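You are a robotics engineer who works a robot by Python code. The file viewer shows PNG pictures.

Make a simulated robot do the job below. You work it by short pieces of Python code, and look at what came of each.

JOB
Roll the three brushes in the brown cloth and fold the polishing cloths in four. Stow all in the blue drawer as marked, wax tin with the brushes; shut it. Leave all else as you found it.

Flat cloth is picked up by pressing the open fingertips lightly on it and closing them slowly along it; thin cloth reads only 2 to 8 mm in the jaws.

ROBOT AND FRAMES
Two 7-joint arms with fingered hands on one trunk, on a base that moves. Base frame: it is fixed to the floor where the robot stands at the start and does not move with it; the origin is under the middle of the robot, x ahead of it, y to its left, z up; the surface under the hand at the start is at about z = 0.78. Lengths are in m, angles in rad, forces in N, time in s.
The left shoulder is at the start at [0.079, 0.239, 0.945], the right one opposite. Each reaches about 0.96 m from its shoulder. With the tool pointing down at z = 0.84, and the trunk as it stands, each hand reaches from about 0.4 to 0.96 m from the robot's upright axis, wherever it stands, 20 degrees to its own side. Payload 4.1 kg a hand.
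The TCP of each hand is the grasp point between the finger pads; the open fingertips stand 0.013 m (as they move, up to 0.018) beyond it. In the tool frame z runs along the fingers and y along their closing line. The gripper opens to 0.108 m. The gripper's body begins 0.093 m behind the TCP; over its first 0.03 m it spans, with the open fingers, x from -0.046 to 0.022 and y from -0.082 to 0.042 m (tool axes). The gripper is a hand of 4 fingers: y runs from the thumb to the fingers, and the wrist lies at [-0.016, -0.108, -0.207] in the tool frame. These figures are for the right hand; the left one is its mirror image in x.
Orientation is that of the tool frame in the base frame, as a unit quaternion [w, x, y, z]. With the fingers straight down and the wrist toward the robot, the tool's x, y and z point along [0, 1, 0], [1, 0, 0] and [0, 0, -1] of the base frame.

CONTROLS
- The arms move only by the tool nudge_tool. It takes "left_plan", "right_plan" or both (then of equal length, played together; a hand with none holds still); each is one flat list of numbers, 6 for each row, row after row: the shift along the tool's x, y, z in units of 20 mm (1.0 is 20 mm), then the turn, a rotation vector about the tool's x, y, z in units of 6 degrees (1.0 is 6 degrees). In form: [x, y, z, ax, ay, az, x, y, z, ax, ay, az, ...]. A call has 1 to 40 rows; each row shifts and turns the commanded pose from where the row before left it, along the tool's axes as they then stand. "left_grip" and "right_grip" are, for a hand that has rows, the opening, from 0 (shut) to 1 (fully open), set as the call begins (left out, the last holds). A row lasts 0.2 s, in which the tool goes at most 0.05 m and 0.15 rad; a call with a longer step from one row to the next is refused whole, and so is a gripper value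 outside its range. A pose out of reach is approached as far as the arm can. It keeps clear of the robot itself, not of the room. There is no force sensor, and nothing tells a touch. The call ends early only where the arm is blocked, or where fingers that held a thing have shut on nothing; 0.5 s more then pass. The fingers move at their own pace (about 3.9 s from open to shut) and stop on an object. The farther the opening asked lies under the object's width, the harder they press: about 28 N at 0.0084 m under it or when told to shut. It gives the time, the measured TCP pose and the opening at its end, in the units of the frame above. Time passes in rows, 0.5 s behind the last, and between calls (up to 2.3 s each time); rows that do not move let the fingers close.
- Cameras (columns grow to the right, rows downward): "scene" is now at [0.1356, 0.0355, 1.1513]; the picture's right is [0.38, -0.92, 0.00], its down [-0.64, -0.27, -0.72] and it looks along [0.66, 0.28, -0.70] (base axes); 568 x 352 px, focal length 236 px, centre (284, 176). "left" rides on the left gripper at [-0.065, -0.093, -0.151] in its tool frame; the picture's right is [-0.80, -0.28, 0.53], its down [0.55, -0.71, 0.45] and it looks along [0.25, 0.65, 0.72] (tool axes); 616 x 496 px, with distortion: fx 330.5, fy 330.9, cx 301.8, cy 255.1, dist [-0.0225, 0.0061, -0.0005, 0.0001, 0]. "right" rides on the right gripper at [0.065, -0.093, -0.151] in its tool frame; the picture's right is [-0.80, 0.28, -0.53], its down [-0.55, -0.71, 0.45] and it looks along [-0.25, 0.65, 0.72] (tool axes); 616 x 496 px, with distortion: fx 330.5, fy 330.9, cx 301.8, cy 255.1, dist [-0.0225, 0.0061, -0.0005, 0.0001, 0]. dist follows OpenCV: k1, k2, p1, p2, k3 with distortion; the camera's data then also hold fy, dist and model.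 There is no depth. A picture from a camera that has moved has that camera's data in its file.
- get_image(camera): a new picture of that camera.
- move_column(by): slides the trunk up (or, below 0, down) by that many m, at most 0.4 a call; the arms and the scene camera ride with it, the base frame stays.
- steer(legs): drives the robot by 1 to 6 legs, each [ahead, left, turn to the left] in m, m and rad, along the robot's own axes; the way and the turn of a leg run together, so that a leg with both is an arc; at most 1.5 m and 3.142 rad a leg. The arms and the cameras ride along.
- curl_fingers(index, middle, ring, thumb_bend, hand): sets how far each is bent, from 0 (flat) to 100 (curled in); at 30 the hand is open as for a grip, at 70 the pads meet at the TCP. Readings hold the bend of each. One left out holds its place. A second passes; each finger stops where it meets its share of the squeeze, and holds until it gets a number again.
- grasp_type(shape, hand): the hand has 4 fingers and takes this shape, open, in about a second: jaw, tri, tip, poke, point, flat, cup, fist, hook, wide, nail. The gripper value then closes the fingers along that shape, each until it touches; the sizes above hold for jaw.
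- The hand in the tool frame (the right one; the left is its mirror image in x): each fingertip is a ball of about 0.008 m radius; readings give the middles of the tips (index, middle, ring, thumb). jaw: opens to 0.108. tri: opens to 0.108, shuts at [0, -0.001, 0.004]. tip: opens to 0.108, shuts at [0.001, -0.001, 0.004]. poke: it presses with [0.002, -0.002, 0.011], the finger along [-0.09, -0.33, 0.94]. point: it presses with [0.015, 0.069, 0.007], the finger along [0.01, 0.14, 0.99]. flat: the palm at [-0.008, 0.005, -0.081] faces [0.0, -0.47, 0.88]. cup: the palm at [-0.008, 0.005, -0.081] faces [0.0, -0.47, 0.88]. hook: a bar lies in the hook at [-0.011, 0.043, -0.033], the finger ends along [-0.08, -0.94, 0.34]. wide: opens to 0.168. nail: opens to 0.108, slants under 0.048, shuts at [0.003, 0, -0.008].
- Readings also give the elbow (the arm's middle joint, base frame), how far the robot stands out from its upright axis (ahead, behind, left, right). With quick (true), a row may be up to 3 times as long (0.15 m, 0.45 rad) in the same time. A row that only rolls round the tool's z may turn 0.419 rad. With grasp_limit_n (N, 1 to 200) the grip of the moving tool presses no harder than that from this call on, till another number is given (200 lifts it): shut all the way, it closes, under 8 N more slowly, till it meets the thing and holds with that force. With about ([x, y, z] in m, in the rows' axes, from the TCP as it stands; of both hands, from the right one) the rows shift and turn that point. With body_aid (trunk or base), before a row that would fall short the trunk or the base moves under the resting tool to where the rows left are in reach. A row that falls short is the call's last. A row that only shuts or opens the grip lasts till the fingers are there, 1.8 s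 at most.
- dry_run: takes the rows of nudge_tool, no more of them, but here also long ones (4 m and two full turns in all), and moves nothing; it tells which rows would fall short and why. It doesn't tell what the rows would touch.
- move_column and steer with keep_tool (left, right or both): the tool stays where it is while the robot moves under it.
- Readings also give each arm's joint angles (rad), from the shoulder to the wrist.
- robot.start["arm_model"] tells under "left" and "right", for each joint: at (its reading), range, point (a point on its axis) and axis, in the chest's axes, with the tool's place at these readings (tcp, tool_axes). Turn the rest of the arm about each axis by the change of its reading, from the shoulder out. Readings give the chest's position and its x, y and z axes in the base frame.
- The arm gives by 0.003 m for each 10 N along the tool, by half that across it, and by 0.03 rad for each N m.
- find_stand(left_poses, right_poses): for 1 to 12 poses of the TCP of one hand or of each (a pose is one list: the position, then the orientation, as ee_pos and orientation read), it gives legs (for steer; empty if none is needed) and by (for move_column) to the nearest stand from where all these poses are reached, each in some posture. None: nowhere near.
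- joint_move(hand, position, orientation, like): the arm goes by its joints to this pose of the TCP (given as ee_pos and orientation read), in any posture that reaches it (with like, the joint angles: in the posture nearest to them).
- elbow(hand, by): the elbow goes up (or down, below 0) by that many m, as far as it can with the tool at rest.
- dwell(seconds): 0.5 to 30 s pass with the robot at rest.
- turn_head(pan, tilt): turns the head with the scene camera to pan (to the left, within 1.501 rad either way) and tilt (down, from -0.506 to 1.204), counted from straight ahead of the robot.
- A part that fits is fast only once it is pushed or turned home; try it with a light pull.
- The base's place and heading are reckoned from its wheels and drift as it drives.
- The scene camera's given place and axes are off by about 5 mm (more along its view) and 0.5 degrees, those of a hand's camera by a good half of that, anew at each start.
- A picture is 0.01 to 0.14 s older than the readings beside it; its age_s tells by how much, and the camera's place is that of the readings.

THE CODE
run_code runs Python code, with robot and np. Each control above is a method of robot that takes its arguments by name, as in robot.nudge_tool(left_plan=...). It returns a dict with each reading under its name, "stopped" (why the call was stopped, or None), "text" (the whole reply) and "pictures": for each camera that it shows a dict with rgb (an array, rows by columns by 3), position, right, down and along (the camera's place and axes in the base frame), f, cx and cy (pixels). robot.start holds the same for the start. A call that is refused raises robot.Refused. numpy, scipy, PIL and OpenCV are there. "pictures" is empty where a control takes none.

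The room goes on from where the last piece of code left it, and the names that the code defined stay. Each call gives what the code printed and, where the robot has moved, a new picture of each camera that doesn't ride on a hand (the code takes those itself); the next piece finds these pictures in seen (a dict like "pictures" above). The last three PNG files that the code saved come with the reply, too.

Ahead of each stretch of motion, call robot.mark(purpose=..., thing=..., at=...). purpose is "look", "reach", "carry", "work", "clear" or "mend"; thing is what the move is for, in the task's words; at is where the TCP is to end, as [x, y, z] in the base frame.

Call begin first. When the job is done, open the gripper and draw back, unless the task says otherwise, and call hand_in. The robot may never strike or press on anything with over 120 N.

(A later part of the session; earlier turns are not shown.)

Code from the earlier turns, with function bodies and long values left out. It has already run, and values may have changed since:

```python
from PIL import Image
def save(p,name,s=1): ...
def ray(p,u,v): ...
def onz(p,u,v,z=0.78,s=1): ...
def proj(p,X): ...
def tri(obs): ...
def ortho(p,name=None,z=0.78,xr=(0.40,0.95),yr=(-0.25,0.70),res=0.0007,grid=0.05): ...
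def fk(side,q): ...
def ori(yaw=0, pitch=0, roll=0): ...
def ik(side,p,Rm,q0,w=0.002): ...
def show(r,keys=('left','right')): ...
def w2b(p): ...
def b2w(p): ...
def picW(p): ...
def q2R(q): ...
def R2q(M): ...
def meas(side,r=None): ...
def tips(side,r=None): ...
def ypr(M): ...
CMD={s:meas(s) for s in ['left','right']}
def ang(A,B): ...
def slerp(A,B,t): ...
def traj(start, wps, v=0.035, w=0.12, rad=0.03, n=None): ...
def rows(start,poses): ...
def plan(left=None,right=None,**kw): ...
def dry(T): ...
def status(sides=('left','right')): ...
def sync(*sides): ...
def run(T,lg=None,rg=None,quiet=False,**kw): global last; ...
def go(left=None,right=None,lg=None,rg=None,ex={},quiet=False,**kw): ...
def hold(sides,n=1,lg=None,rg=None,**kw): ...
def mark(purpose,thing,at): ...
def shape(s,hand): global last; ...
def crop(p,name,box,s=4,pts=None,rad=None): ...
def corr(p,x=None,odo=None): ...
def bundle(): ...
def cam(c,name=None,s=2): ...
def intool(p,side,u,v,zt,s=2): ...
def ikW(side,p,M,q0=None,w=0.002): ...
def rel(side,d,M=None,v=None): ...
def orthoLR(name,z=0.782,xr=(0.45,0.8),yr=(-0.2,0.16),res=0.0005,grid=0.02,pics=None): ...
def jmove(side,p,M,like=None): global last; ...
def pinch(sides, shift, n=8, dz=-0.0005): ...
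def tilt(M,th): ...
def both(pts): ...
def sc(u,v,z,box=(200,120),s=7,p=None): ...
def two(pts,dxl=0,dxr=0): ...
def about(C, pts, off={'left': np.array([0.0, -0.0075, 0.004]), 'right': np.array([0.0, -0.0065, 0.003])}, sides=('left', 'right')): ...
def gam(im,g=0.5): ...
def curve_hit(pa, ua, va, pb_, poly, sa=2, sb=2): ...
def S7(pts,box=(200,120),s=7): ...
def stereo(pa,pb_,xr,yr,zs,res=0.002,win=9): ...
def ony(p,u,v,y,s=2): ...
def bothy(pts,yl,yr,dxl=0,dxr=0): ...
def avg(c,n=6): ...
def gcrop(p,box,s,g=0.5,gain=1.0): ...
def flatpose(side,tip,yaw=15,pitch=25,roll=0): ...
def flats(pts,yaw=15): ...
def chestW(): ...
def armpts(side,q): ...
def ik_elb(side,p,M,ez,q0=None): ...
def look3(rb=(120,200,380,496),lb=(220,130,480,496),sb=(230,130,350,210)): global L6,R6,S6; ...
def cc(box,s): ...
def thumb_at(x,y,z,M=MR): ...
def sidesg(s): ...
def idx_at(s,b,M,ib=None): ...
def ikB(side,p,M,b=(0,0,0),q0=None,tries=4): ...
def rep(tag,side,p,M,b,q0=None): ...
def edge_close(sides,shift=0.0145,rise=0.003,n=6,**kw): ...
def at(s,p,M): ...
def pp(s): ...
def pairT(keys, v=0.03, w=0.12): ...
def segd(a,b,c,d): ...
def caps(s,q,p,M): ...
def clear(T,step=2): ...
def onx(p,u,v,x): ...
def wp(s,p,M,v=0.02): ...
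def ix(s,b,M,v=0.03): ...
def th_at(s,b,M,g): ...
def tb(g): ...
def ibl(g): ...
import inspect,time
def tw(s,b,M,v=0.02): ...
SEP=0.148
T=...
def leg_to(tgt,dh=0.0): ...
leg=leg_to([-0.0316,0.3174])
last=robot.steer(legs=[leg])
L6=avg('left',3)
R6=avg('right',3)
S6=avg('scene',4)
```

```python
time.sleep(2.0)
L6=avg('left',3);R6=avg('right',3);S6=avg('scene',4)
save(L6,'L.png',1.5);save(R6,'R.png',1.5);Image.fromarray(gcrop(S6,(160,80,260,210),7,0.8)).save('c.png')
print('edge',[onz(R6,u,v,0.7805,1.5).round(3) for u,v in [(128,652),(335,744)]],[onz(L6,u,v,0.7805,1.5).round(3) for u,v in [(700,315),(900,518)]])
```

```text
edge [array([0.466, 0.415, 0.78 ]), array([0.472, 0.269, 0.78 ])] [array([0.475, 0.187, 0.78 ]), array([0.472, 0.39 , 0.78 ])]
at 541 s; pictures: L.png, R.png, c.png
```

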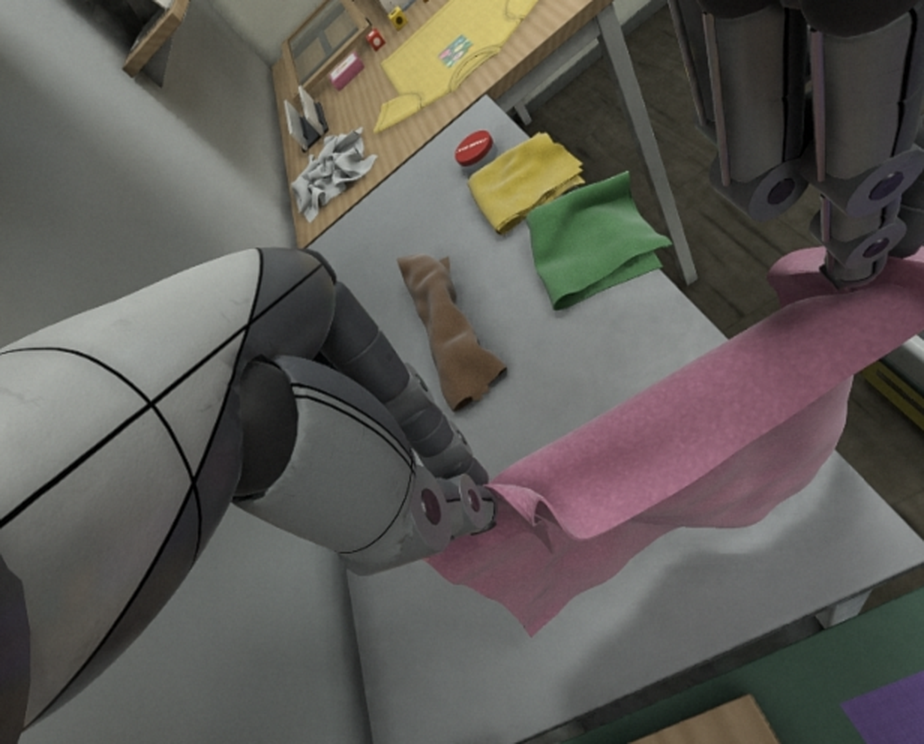

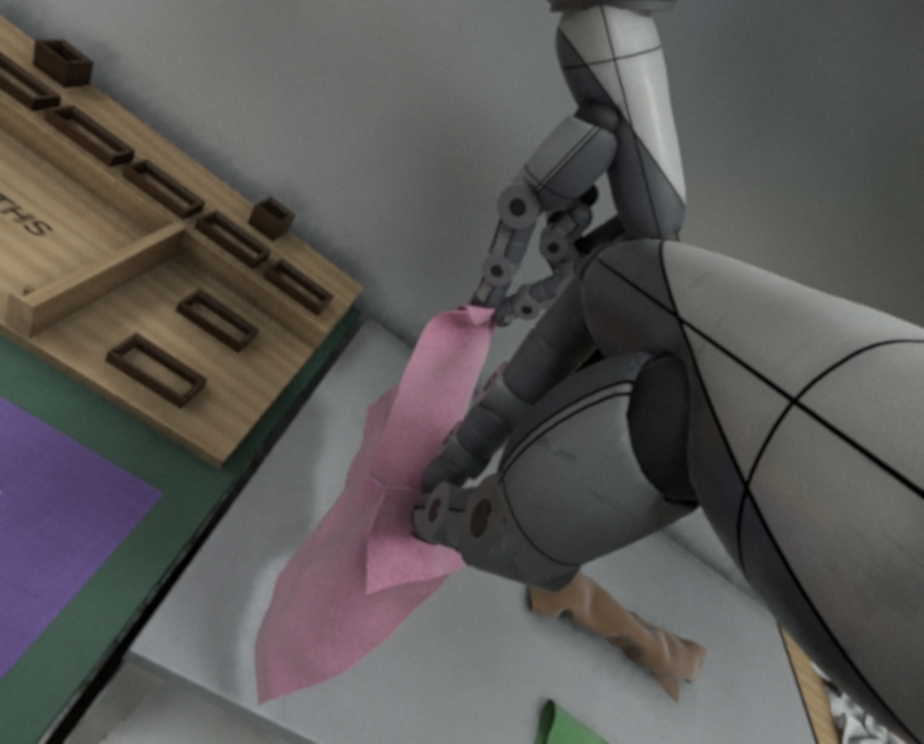

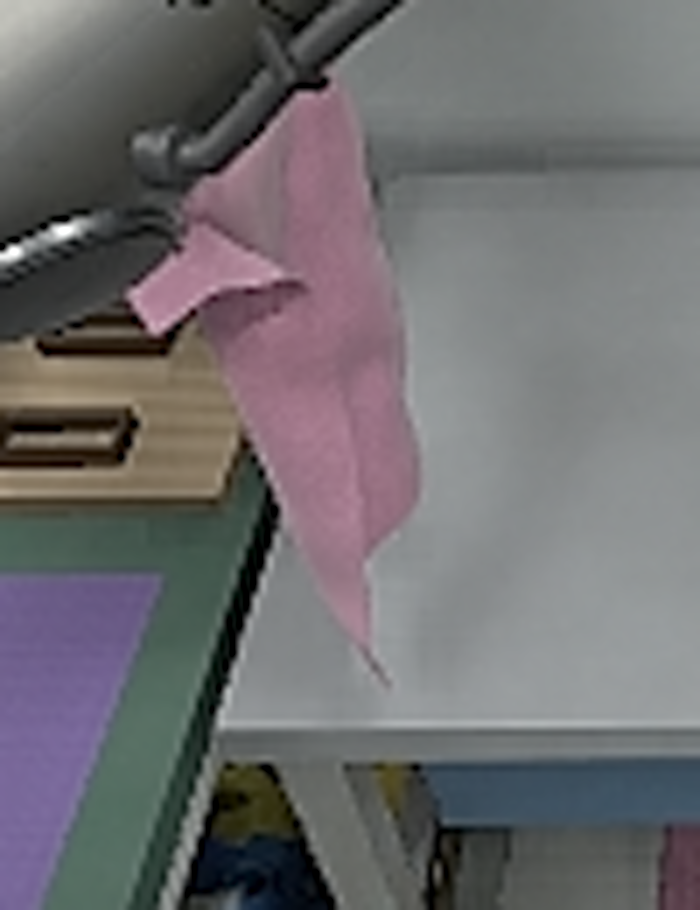

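```python
cs=cc((160,80,260,210),7)
print('near bottom',tri([(R6,259,703,1.5),(S6,*cs(390,688),1)]))
print('far bottom',tri([(L6,531,637,1.5),(R6,368,407,1.5)]))
print('near top corner',tri([(R6,367,593,1.5),(S6,*cs(157,336),1)]))
print('far top corner',tri([(L6,551,551,1.5),(R6,470,322,1.5)]))
edgeL=[(585,540),(640,512),(700,478),(780,430),(850,385),(924,330)]
for uv in [(410,362),(396,400),(382,440),(371,470)]:
    try: print(uv,curve_hit(R6,*uv,L6,edgeL,1.5,1.5))
    except Exception as e: print(e)
botL=[(531,637),(560,606),(615,572),(670,530),(745,527),(800,490),(840,440)]
for uv in [(280,575),(262,625)]:
    try: print('bottom',uv,curve_hit(R6,*uv,L6,botL,1.5,1.5))
    except Exception as e: print(e)
```

```text
near bottom (array([0.4673, 0.3329, 0.8055]), [0.0016, 0.0016])
far bottom (array([0.7107, 0.3671, 0.8279]), [0.0003, 0.0003])
near top corner (array([0.4523, 0.3609, 0.9999]), [0.0004, 0.0004])
far top corner (array([0.6184, 0.3765, 1.0144]), [0.0101, 0.0101])
(410, 362) (array([0.5786, 0.3841, 0.9977]), np.float64(0.12))
(396, 400) (array([0.5669, 0.378 , 0.98  ]), np.float64(0.05))
(382, 440) (array([0.5562, 0.3707, 0.9594]), np.float64(0.16))
(371, 470) (array([0.5431, 0.3666, 0.9488]), np.float64(0.01))
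bottom (280, 575) (array([0.5169, 0.3676, 0.8521]), np.float64(1.03))
bottom (262, 625) (array([0.5149, 0.3509, 0.7825]), np.float64(0.01))
at 541 s; pictures: none, as the robot has not moved
```

```python
from scipy.interpolate import PchipInterpolator
def two(keys,w=0.12):
    # keys: (left pinch xyz, right pinch xyz, Ml, Mr, v)
    K=[np.r_[pp('left'),pp('right')]]+[np.r_[k[0],k[1]] for k in keys];K=np.array(K)
    ML=[CMD['left'][1]];MR=[CMD['right'][1]];ts=[0]
    for i,k in enumerate(keys):
        ML.append(ML[-1] if k[2] is None else k[2]);MR.append(MR[-1] if k[3] is None else k[3])
        d=max(np.linalg.norm(K[i+1,:3]-K[i,:3]),np.linalg.norm(K[i+1,3:]-K[i,3:]))
        ts.append(ts[-1]+max(d/k[4],ang(ML[i],ML[i+1])/w,ang(MR[i],MR[i+1])/w,0.3))
    ts=np.array(ts);f=PchipInterpolator(ts,K);n=int(np.ceil(ts[-1]));T={'left':[],'right':[]}
    for t in np.linspace(0,ts[-1],n+1)[1:]:
        k=f(t);i=min(np.searchsorted(ts,t)-1,len(keys)-1);u=(t-ts[i])/(ts[i+1]-ts[i])
        a,b=slerp(ML[i],ML[i+1],u),slerp(MR[i],MR[i+1],u)
        T['left'].append((at('left',k[:3],a),a));T['right'].append((at('right',k[3:],b),b))
    return T
XL,XR=0.627,0.4795
T=two([((XL,0.36,1.005),(XR,0.36,1.019),None,None,0.011),((XL,0.332,0.990),(XR,0.332,1.004),None,None,0.014),((XL,0.283,0.968),(XR,0.279,0.981),ori(-92,0),ori(0,12),0.017)])
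dry(T)
mark('work','pink polishing cloth',T['left'][-1][0]);run(T)
L6=avg('left',2);R6=avg('right',2);S6=avg('scene',3)
save(L6,'L.png',1.5);save(R6,'R.png',1.5);Image.fromarray(gcrop(S6,(180,100,290,210),7,0.8)).save('c.png')
```

```text
DRY 8 rows: every row is in reach
left fingertips at the last pose, as now bent (base frame): [[0.687, 0.532, 0.97], [0.698, 0.536, 1.036], [0.716, 0.539, 1.044], [0.688, 0.543, 0.97]]
right fingertips at the last pose, as now bent (base frame): [[0.546, 0.52, 0.983], [0.529, 0.507, 1.048], [0.527, 0.489, 1.055], [0.533, 0.517, 0.981]]
t 543.4 stopped None chest z 1.1225
  left [0.6283 0.2786 0.9734] [-92.1  -0.   -0.1] err mm [-0.1 -1.4  0.9] deg 0.1 w 0.0 tip bend [71.0, 100.0, 100.0, 69.0] tipz [0.9705 1.0364 1.0446 0.9702] q [ 1.56  0.83 -1.31  1.17  2.24 -1.25 -1.02] elb [0.33 0.52 1.2 ]
  right [0.4814 0.2758 0.9872] [ 0.2 11.9 -0.2] err mm [-0.1 -1.7  1.2] deg 0.3 w 0.0 tip bend [70.0, 100.0, 100.0, 67.0] tipz [0.9832 1.0485 1.0555 0.9817] q [ 2.06  0.38 -1.81  1.96  1.03 -1.31  2.19] elb [ 0.32 -0.05  1.32]
at 543 s; pictures: scene, L.png, R.png, c.png
```

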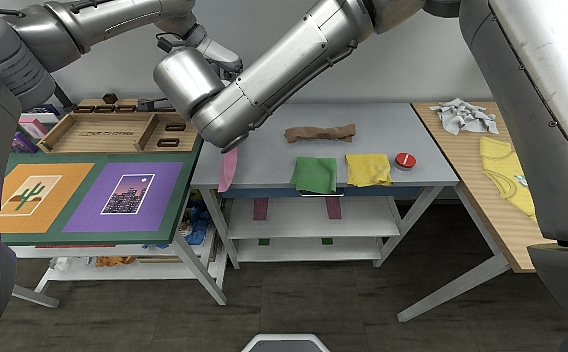

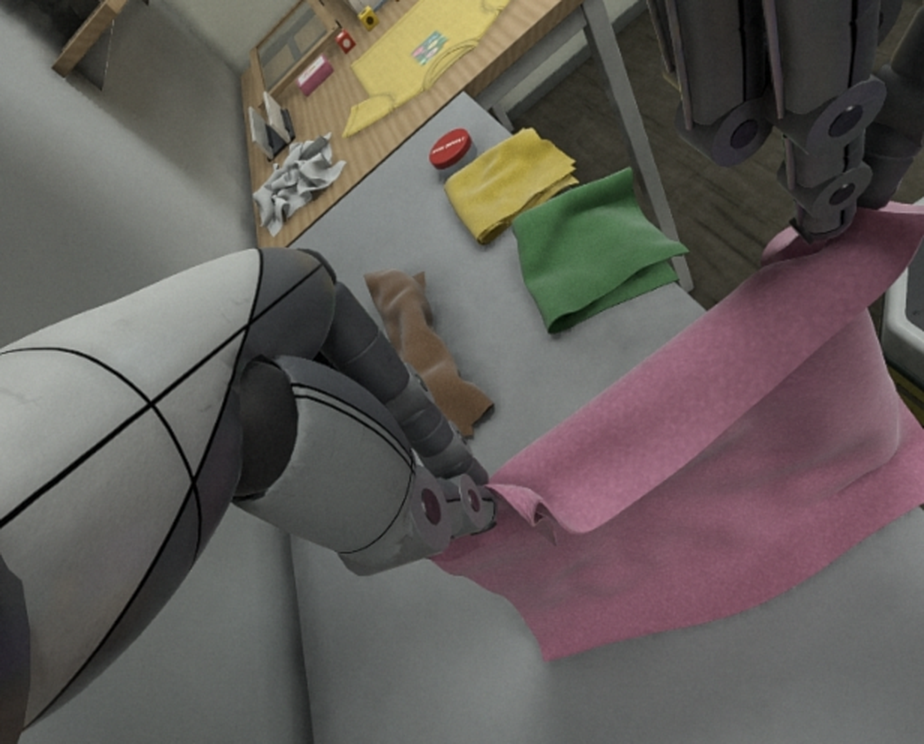

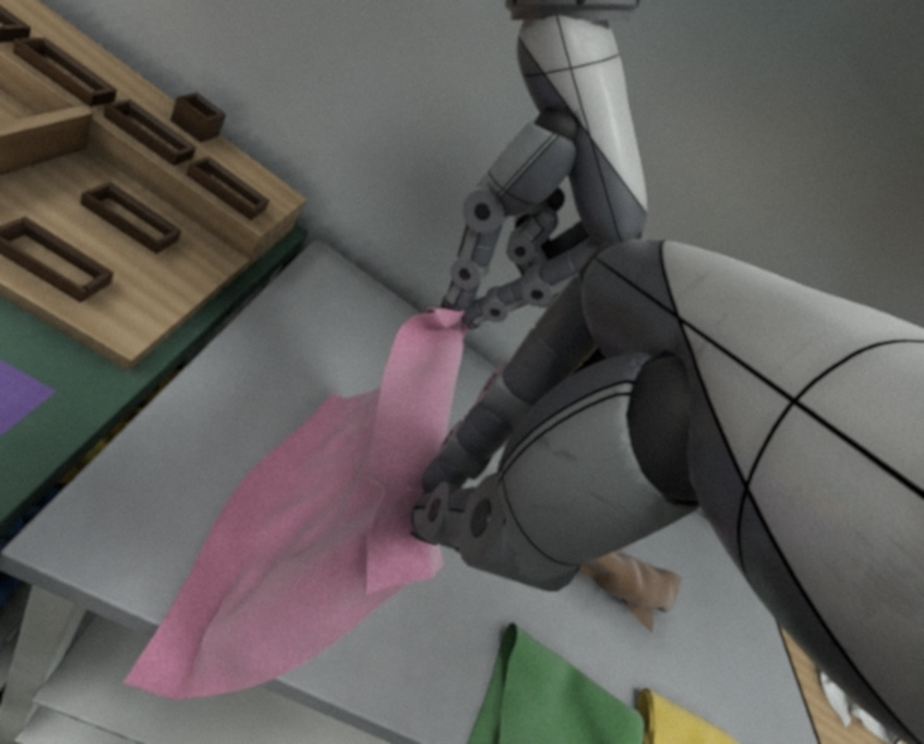

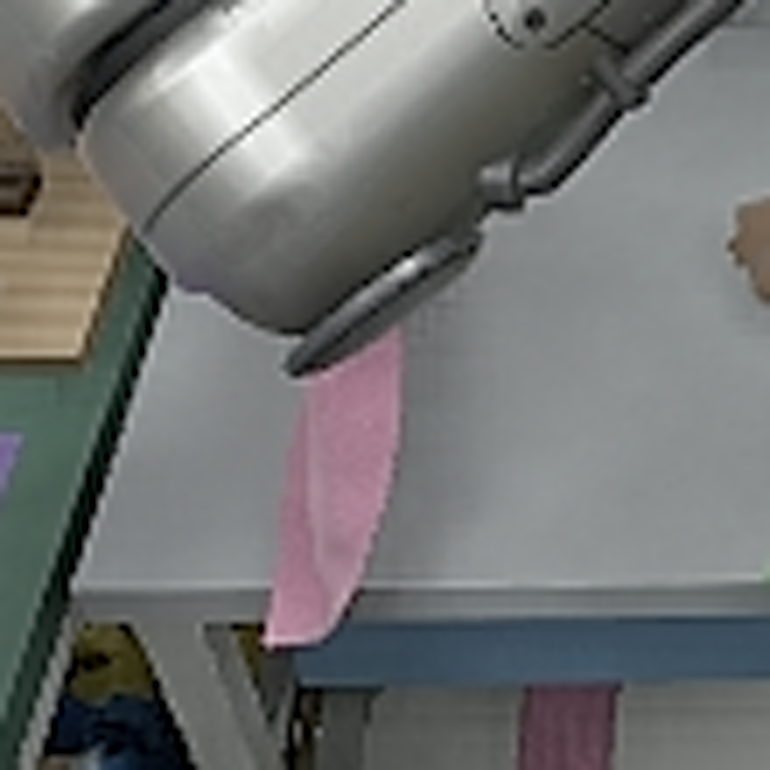

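```python
cs=cc((180,100,290,210),7)
print('far',onz(L6,545,661,0.783,1.5).round(3),onz(R6,334,396,0.783,1.5).round(3),'mid',onz(R6,247,475,0.783,1.5).round(3),onz(R6,163,620,0.783,1.5).round(3),'near',tri([(R6,125,683,1.5),(S6,*cs(264,647),1)]))
T=two([((XL,0.228,0.923),(XR,0.220,0.934),None,None,0.019),((XL,0.180,0.874),(XR,0.169,0.881),ori(-95,0),ori(-5,14),0.018)])
dry(T)
mark('work','pink polishing cloth',T['left'][-1][0]);run(T)
L6=avg('left',3);R6=avg('right',3);S6=avg('scene',3)
save(L6,'L.png',1.5);save(R6,'R.png',1.5)
ims=[ortho(p,None,z=0.783,xr=(0.40,0.76),yr=(0.08,0.40),res=0.0006,grid=0.02) for p in (L6,R6,S6)]
Image.fromarray(np.hstack(ims)).save('o.png')
```

```text
far [0.696 0.308 0.783] [0.69  0.307 0.783] mid [0.576 0.333 0.783] [0.47  0.328 0.783] near (array([0.4388, 0.3266, 0.777 ]), [0.0001, 0.0001])
DRY 9 rows: every row is in reach
left fingertips at the last pose, as now bent (base frame): [[0.695, 0.43, 0.876], [0.707, 0.433, 0.942], [0.725, 0.435, 0.95], [0.697, 0.44, 0.876]]
right fingertips at the last pose, as now bent (base frame): [[0.556, 0.41, 0.883], [0.535, 0.399, 0.947], [0.532, 0.381, 0.954], [0.542, 0.408, 0.881]]
t 545.9 stopped None chest z 1.1221
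  left [0.6279 0.1754 0.8797] [-94.7   0.1   0.3] err mm [-0.3 -1.4  1.2] deg 0.5 w 0.0 tip bend [71.0, 100.0, 100.0, 69.0] tipz [0.8768 0.9428 0.9511 0.8765] q [ 1.49  0.62 -1.35  1.12  2.16 -1.09 -1.01] elb [0.35 0.45 1.15]
  right [0.4804 0.1654 0.8871] [-4.8 14.1 -0. ] err mm [-0.8 -2.   1. ] deg 0.2 w 0.0 tip bend [70.0, 100.0, 100.0, 67.0] tipz [0.8832 0.9477 0.9546 0.8811] q [ 1.87  0.5  -2.01  2.16  0.71 -1.39  2.42] elb [ 0.35 -0.12  1.26]
at 546 s; pictures: scene, L.png, R.png, o.png
```

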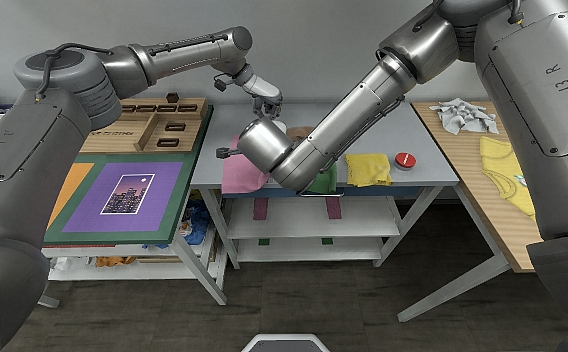

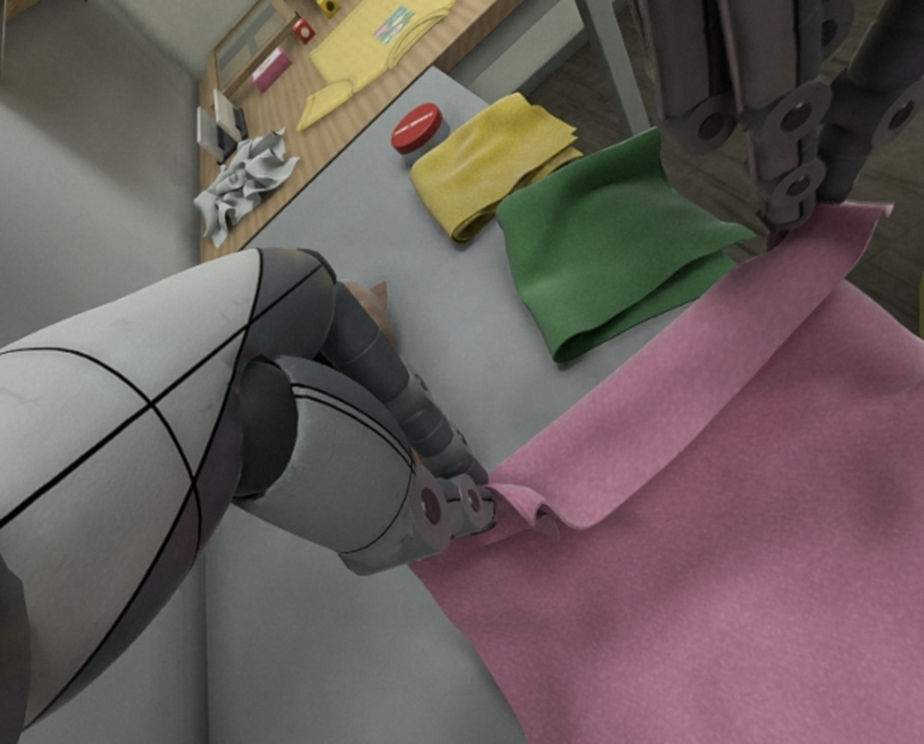

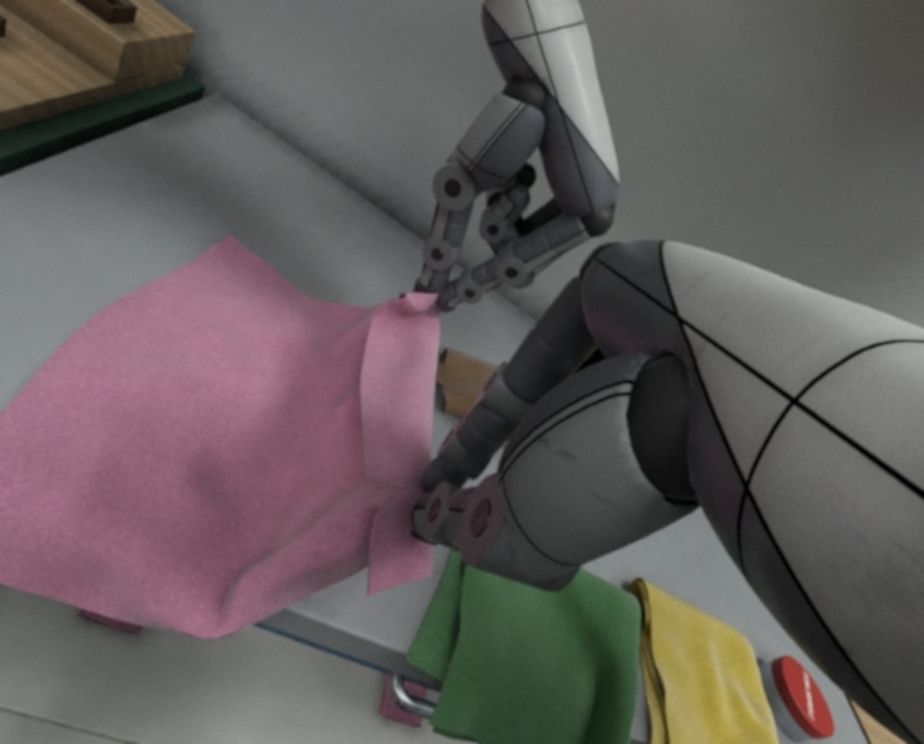

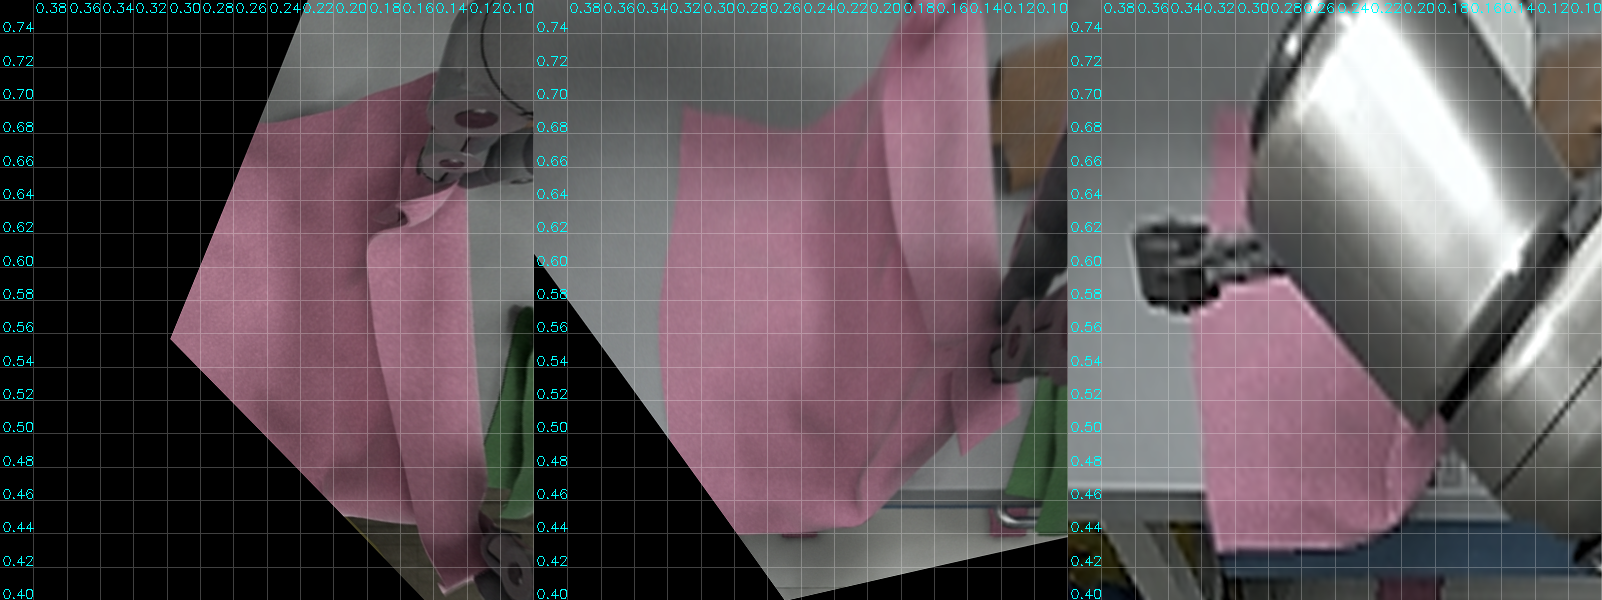

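```python
T=two([((XL,0.205,0.864),(XR,0.205,0.873),None,ori(-9,16),0.016),((XL+0.001,0.248,0.838),(XR,0.256,0.842),ori(-99,0),ori(-15,18),0.015),((XL+0.002,0.272,0.820),(XR,0.284,0.818),ori(-102,0),ori(-19,19),0.011)])
dry(T)
mark('work','pink polishing cloth',T['left'][-1][0]);run(T)
L6=avg('left',3);R6=avg('right',3);S6=avg('scene',3)
save(L6,'L.png',1.5);save(R6,'R.png',1.5)
ims=[ortho(p,None,z=0.785,xr=(0.40,0.76),yr=(0.12,0.38),res=0.0005,grid=0.02) for p in (L6,R6,S6)]
Image.fromarray(np.hstack(ims)).save('o.png')
```

```text
DRY 10 rows: every row is in reach
left fingertips at the last pose, as now bent (base frame): [[0.689, 0.522, 0.822], [0.701, 0.523, 0.888], [0.719, 0.523, 0.896], [0.692, 0.532, 0.822]]
right fingertips at the last pose, as now bent (base frame): [[0.546, 0.524, 0.821], [0.518, 0.519, 0.883], [0.51, 0.503, 0.889], [0.533, 0.525, 0.817]]
t 548.6 stopped None chest z 1.1223
  left [0.6296 0.2678 0.8248] [-101.8    0.2   -0.2] err mm [-0.3 -0.9  0.3] deg 0.4 w 0.0 tip bend [71.0, 100.0, 100.0, 69.0] tipz [0.8219 0.8878 0.896  0.8216] q [ 1.38  0.65 -1.3   0.98  2.18 -1.26 -1.32] elb [0.35 0.48 1.11]
  right [0.4807 0.2812 0.8239] [-18.8  19.3   0.2] err mm [ 0.4 -1.   0.7] deg 0.4 w 0.0 tip bend [70.0, 100.0, 100.0, 67.0] tipz [0.8204 0.8827 0.8891 0.817 ] q [ 1.79  0.05 -1.95  1.72  0.93 -1.6   2.56] elb [0.34 0.04 1.18]
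at 549 s; pictures: scene, L.png, R.png, o.png
```

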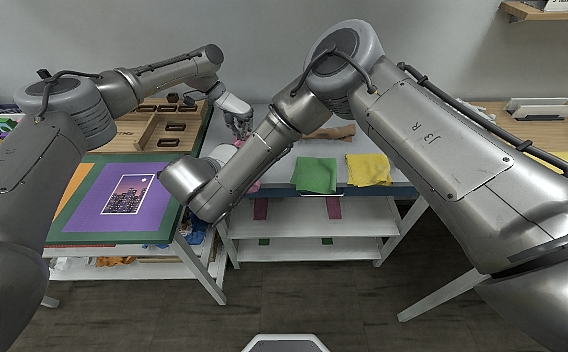

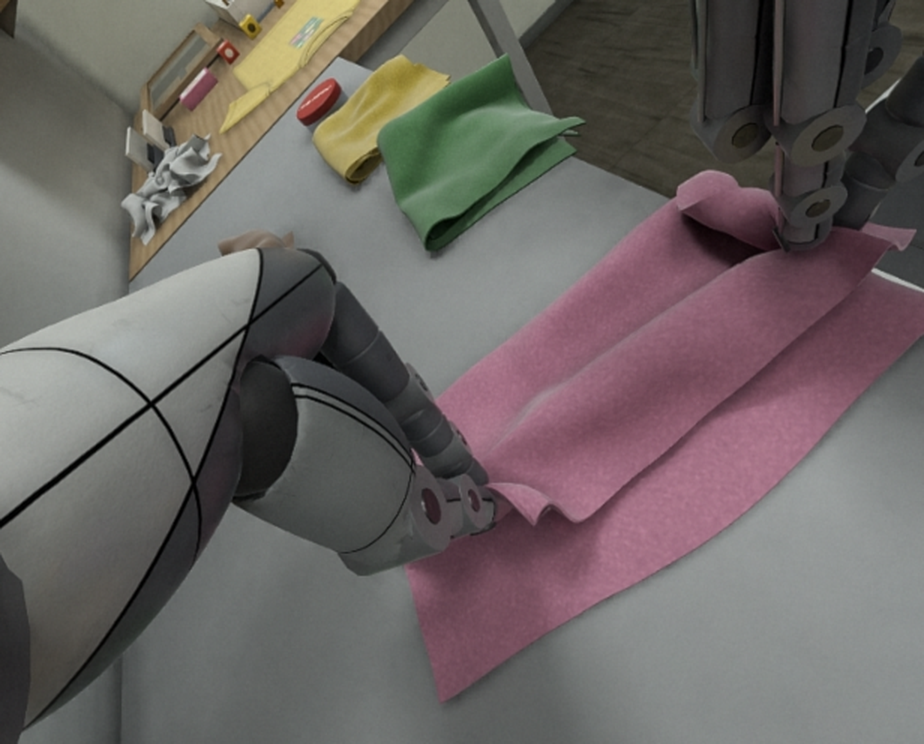

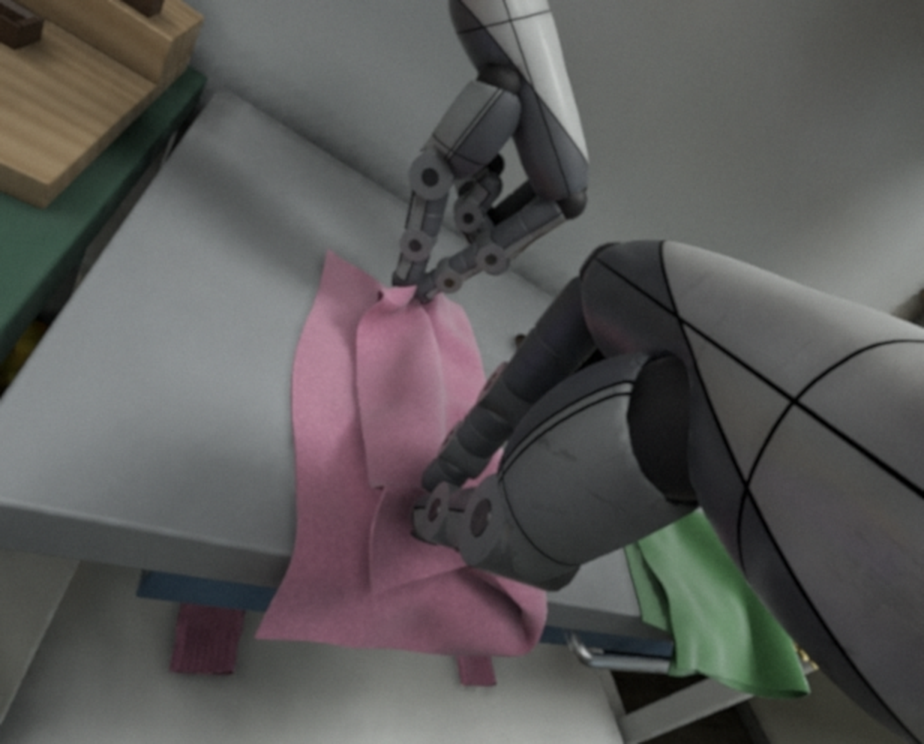

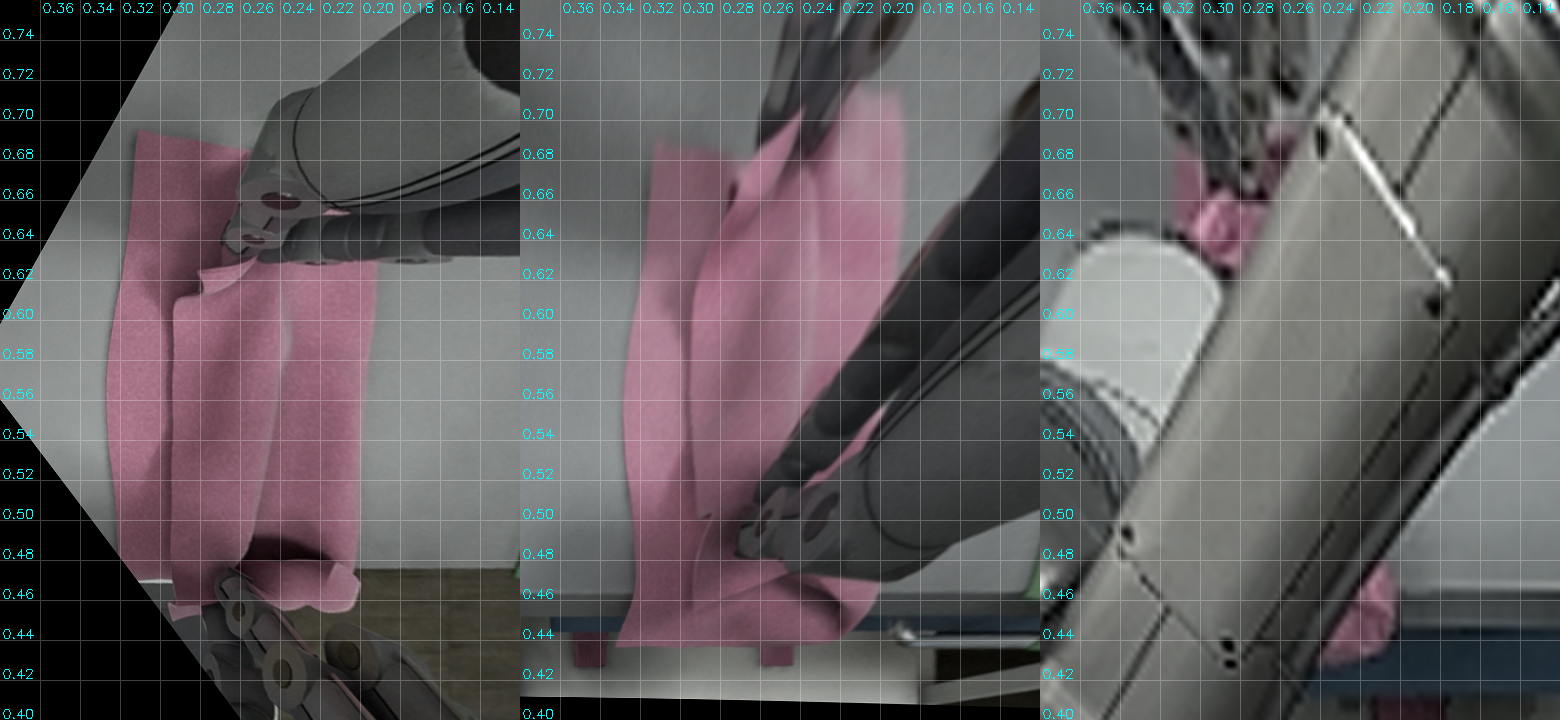

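```python
T=two([((0.630,0.281,0.813),(0.478,0.295,0.812),ori(-105,0),ori(-21,18),0.006),((0.631,0.283,0.798),(0.477,0.297,0.798),None,ori(-22,16),0.006)])
dry(T)
mark('work','pink polishing cloth',T['left'][-1][0]);run(T)
L6=avg('left',2);R6=avg('right',2)
save(L6,'L.png',1.5);save(R6,'R.png',1.5)
ims=[ortho(p,None,z=0.786,xr=(0.40,0.76),yr=(0.12,0.38),res=0.0005,grid=0.02) for p in (L6,R6)]
Image.fromarray(np.hstack(ims)).save('o.png')
```

```text
DRY 5 rows: every row is in reach
left fingertips at the last pose, as now bent (base frame): [[0.69, 0.533, 0.8], [0.702, 0.534, 0.866], [0.72, 0.533, 0.874], [0.694, 0.544, 0.8]]
right fingertips at the last pose, as now bent (base frame): [[0.543, 0.536, 0.8], [0.518, 0.532, 0.864], [0.509, 0.516, 0.871], [0.529, 0.538, 0.798]]
t 550.5 stopped None chest z 1.1222
  left [0.6311 0.2786 0.8039] [-105.   -0.    0.] err mm [-0.6 -1.1  1.4] deg 0.0 w 0.0 tip bend [71.0, 100.0, 100.0, 69.0] tipz [0.801  0.8669 0.8752 0.8007] q [ 1.36  0.61 -1.31  0.87  2.2  -1.3  -1.44] elb [0.35 0.47 1.1 ]
  right [0.4782 0.2935 0.8043] [-22.2  16.2  -0.1] err mm [ 0.3 -1.5  1.1] deg 0.3 w 0.0 tip bend [70.0, 100.0, 100.0, 67.0] tipz [0.8006 0.8642 0.871  0.7979] q [ 1.77 -0.   -1.94  1.63  1.   -1.59  2.55] elb [0.33 0.05 1.16]
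at 550 s; pictures: scene, L.png, R.png, o.png
```

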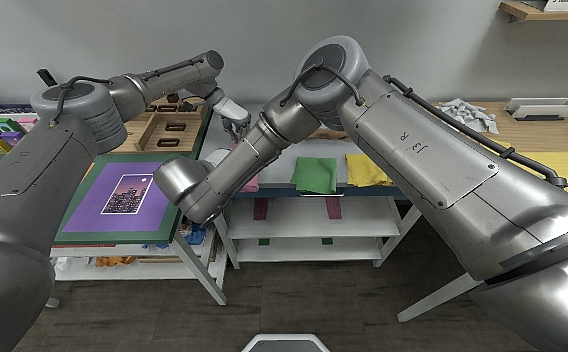

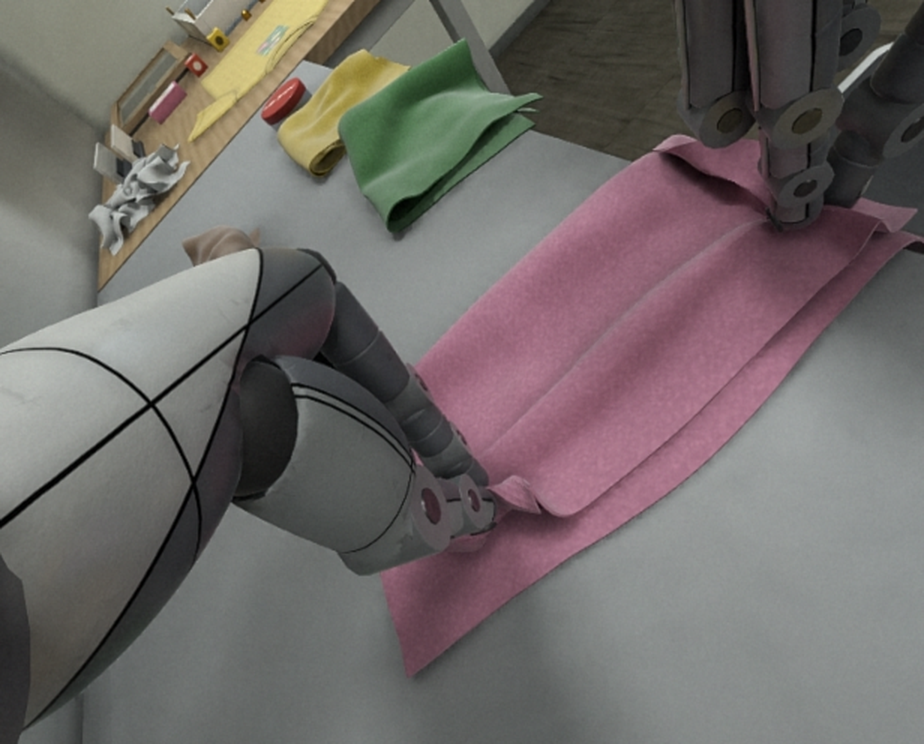

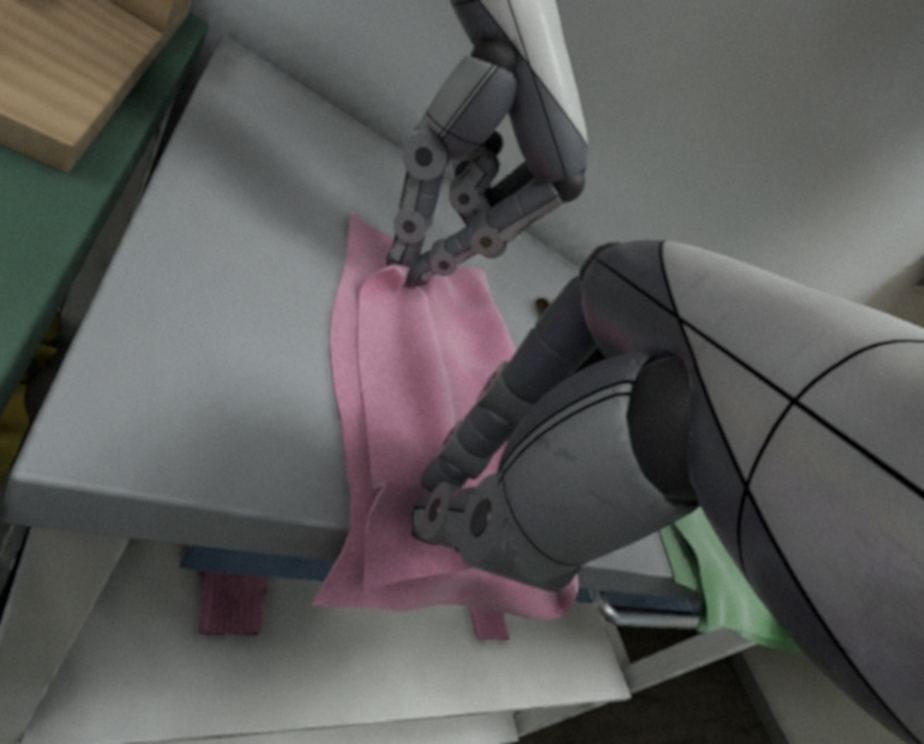

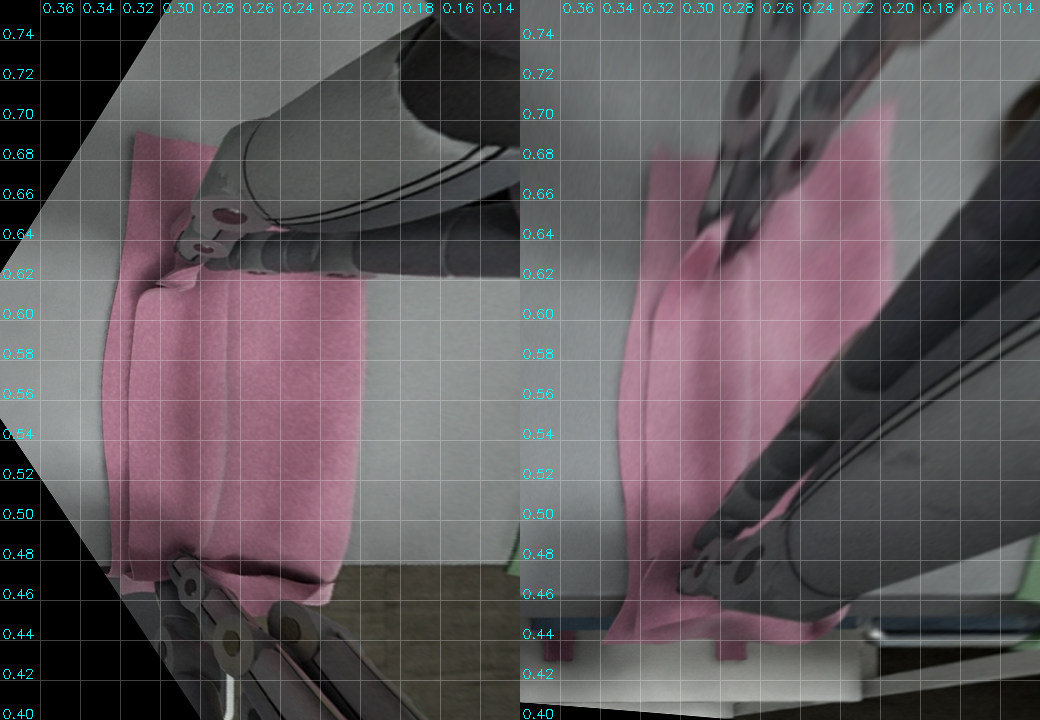

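```python
mark('clear','pink polishing cloth',CMD['left'][0]+[0.02,0.015,0.06])
T=plan(left=[rel('left',(0.010,0.010,0.005))],right=[rel('right',(-0.012,0.004,0.003))],n=7)
run(T,lg=0.35,rg=0.42,quiet=True)
mark('reach','pink polishing cloth',(0.405,0.26,0.812))
T=plan(left=[rel('left',(0.004,0.003,0.025)),((0.64,0.305,0.87),ori(-90,0))],right=[rel('right',(-0.015,-0.003,0.012)),((0.403,0.26,0.814),ori(6,38))])
dry(T);run(T)
L6=avg('left',3);R6=avg('right',3);S6=avg('scene',4)
Image.fromarray(gcrop(R6,(150,170,400,420),4.2,0.8)).save('b.png');save(L6,'L.png',1.5)
Image.fromarray(gcrop(S6,(205,125,285,210),10,0.8)).save('c.png')
```

```text
DRY 6 rows: every row is in reach
left fingertips at the last pose, as now bent (base frame): [[0.701, 0.531, 0.867], [0.708, 0.563, 0.922], [0.725, 0.568, 0.931], [0.699, 0.585, 0.868]]
right fingertips at the last pose, as now bent (base frame): [[0.493, 0.499, 0.83], [0.435, 0.478, 0.852], [0.43, 0.459, 0.856], [0.446, 0.487, 0.793]]
t 555.4 stopped None chest z 1.1145
  left [0.6388 0.3041 0.8705] [-89.9  -0.   -0.1] err mm [-1.2 -0.9  0.5] deg 0.2 w 0.0384 tip bend [55.0, 93.0, 95.0, 55.0] tipz [0.867  0.9212 0.9304 0.8676] q [ 1.44  0.8  -1.35  1.11  2.22 -1.16 -1.12] elb [0.33 0.52 1.14]
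  right [0.4026 0.2598 0.8137] [ 5.8 38.   0.1] err mm [-0.4 -0.2 -0.3] deg 0.2 w 0.047 tip bend [53.0, 93.0, 95.0, 52.0] tipz [0.8288 0.8513 0.8559 0.7925] q [ 1.71  0.06 -2.18  2.06  0.34 -1.88  2.66] elb [0.34 0.02 1.14]
at 555 s; pictures: scene, b.png, L.png, c.png
```

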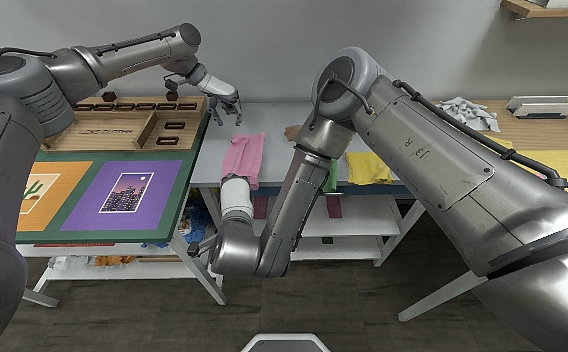

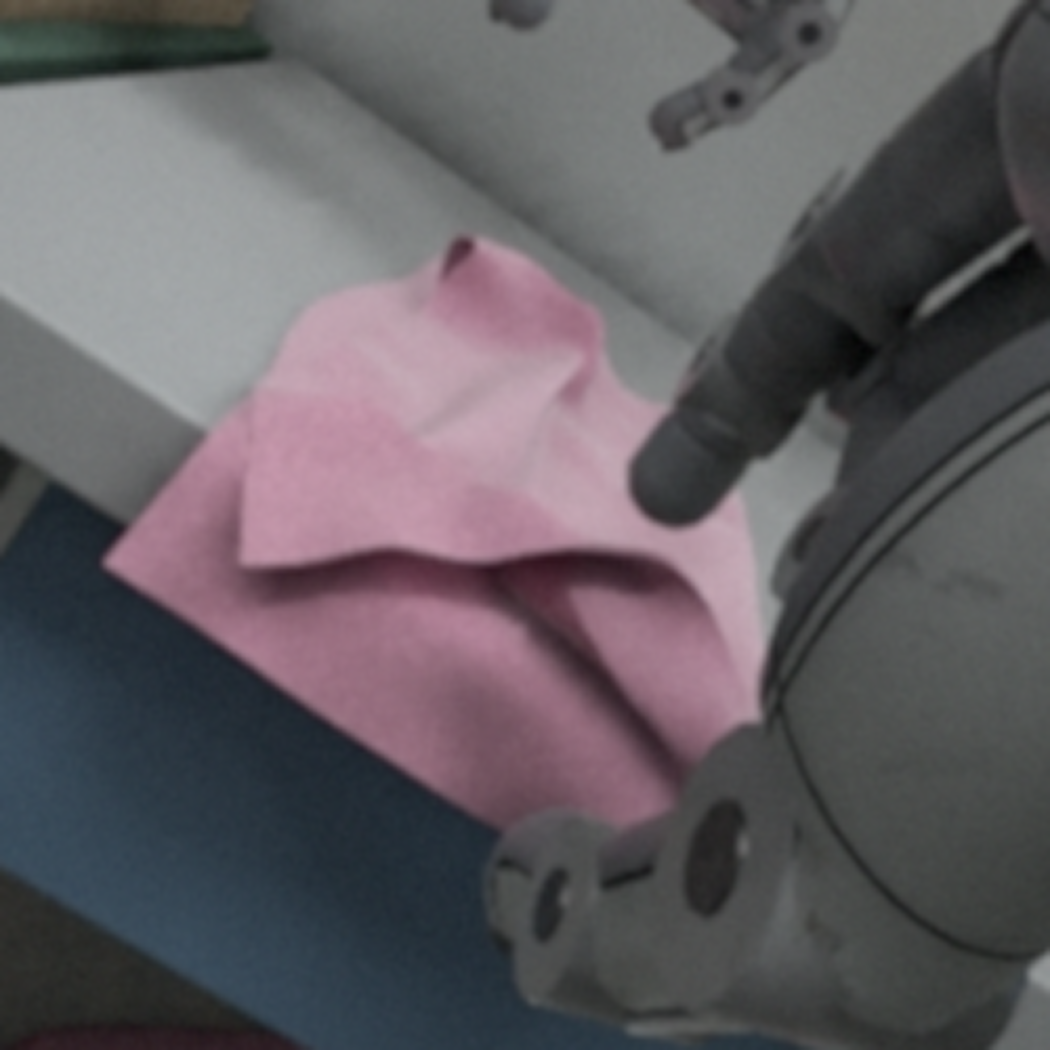

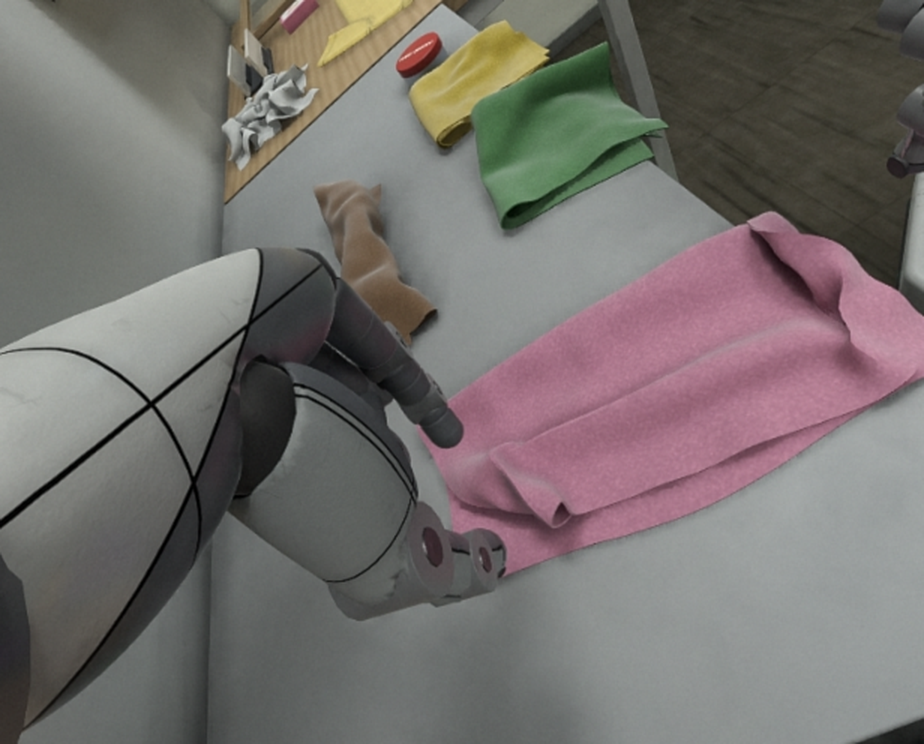

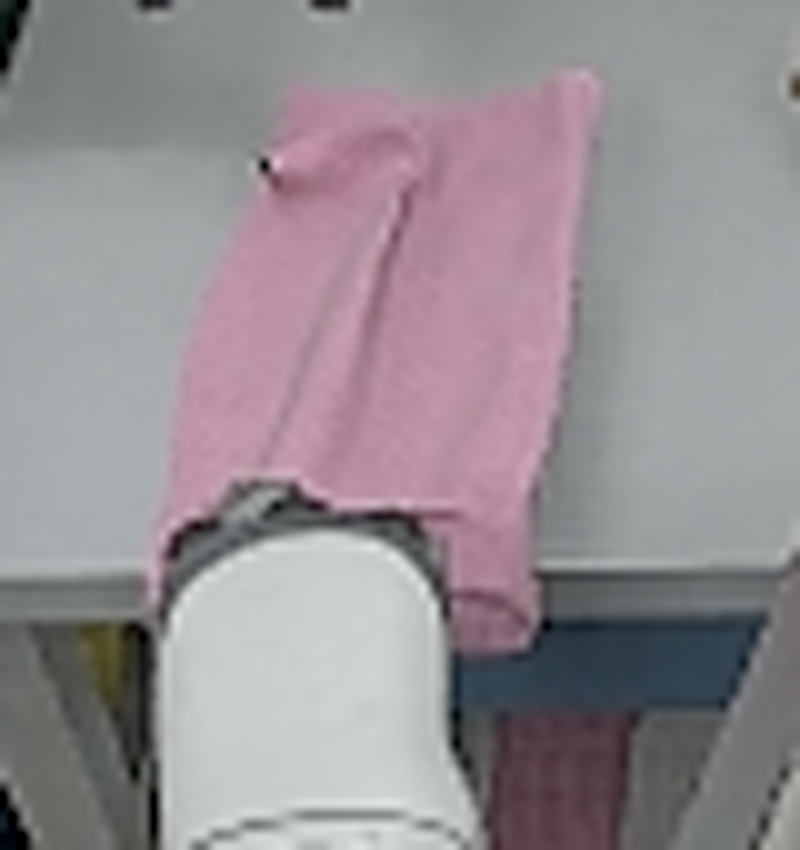

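```python
cb=cc((150,170,400,420),4.2);cs=cc((205,125,285,210),10)
L6=avg('left',5);R6=avg('right',5)
Image.fromarray(gcrop(L6,(470,110,616,280),6,0.8)).save('a.png')
for x in (0.435,0.445,0.455,0.465):
    print(x,'low corner',onx(R6,*cb(103,565),x).round(3),'low mid',onx(R6,*cb(490,825),x).round(3),'top corner',onx(R6,*cb(243,567),x).round(3),'top edge',[onx(R6,*cb(u,v),x).round(3) for u,v in [(390,548),(490,565),(620,548),(700,580)]])
print('table edge',[onz(R6,*cb(u,v),0.7805).round(4) for u,v in [(10,300),(200,425)]],onz(L6,735,226,0.7805,1.5).round(4))
print('tube',[onx(S6,*cs(u,v),0.44).round(3) for u,v in [(535,625),(480,655),(480,592)]])
ims=[ortho(p,None,z=0.786,xr=(0.40,0.74),yr=(0.15,0.36),res=0.0004,grid=0.02) for p in (L6,S6)]
Image.fromarray(np.hstack(ims)).save('o.png')
```

```text
0.435 low corner [0.435 0.323 0.764] low mid [0.435 0.25  0.762] top corner [0.435 0.306 0.776] top edge [array([0.435, 0.289, 0.791]), array([0.435, 0.276, 0.798]), array([0.435, 0.261, 0.812]), array([0.435, 0.248, 0.815])]
0.445 low corner [0.445 0.324 0.758] low mid [0.445 0.248 0.756] top corner [0.445 0.306 0.771] top edge [array([0.445, 0.288, 0.787]), array([0.445, 0.274, 0.794]), array([0.445, 0.259, 0.809]), array([0.445, 0.245, 0.812])]
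0.455 low corner [0.455 0.325 0.753] low mid [0.455 0.245 0.751] top corner [0.455 0.306 0.766] top edge [array([0.455, 0.288, 0.783]), array([0.455, 0.272, 0.79 ]), array([0.455, 0.256, 0.806]), array([0.455, 0.242, 0.809])]
0.465 low corner [0.465 0.325 0.747] low mid [0.465 0.242 0.745] top corner [0.465 0.305 0.761] top edge [array([0.465, 0.287, 0.779]), array([0.465, 0.271, 0.787]), array([0.465, 0.254, 0.803]), array([0.465, 0.239, 0.806])]
table edge [array([0.4601, 0.361 , 0.7805]), array([0.4607, 0.3248, 0.7805])] [0.4726 0.2052 0.7805]
tube [array([0.44 , 0.205, 0.788]), array([0.44 , 0.223, 0.775]), array([0.44 , 0.22 , 0.804])]
at 555 s; pictures: a.png, o.png
```

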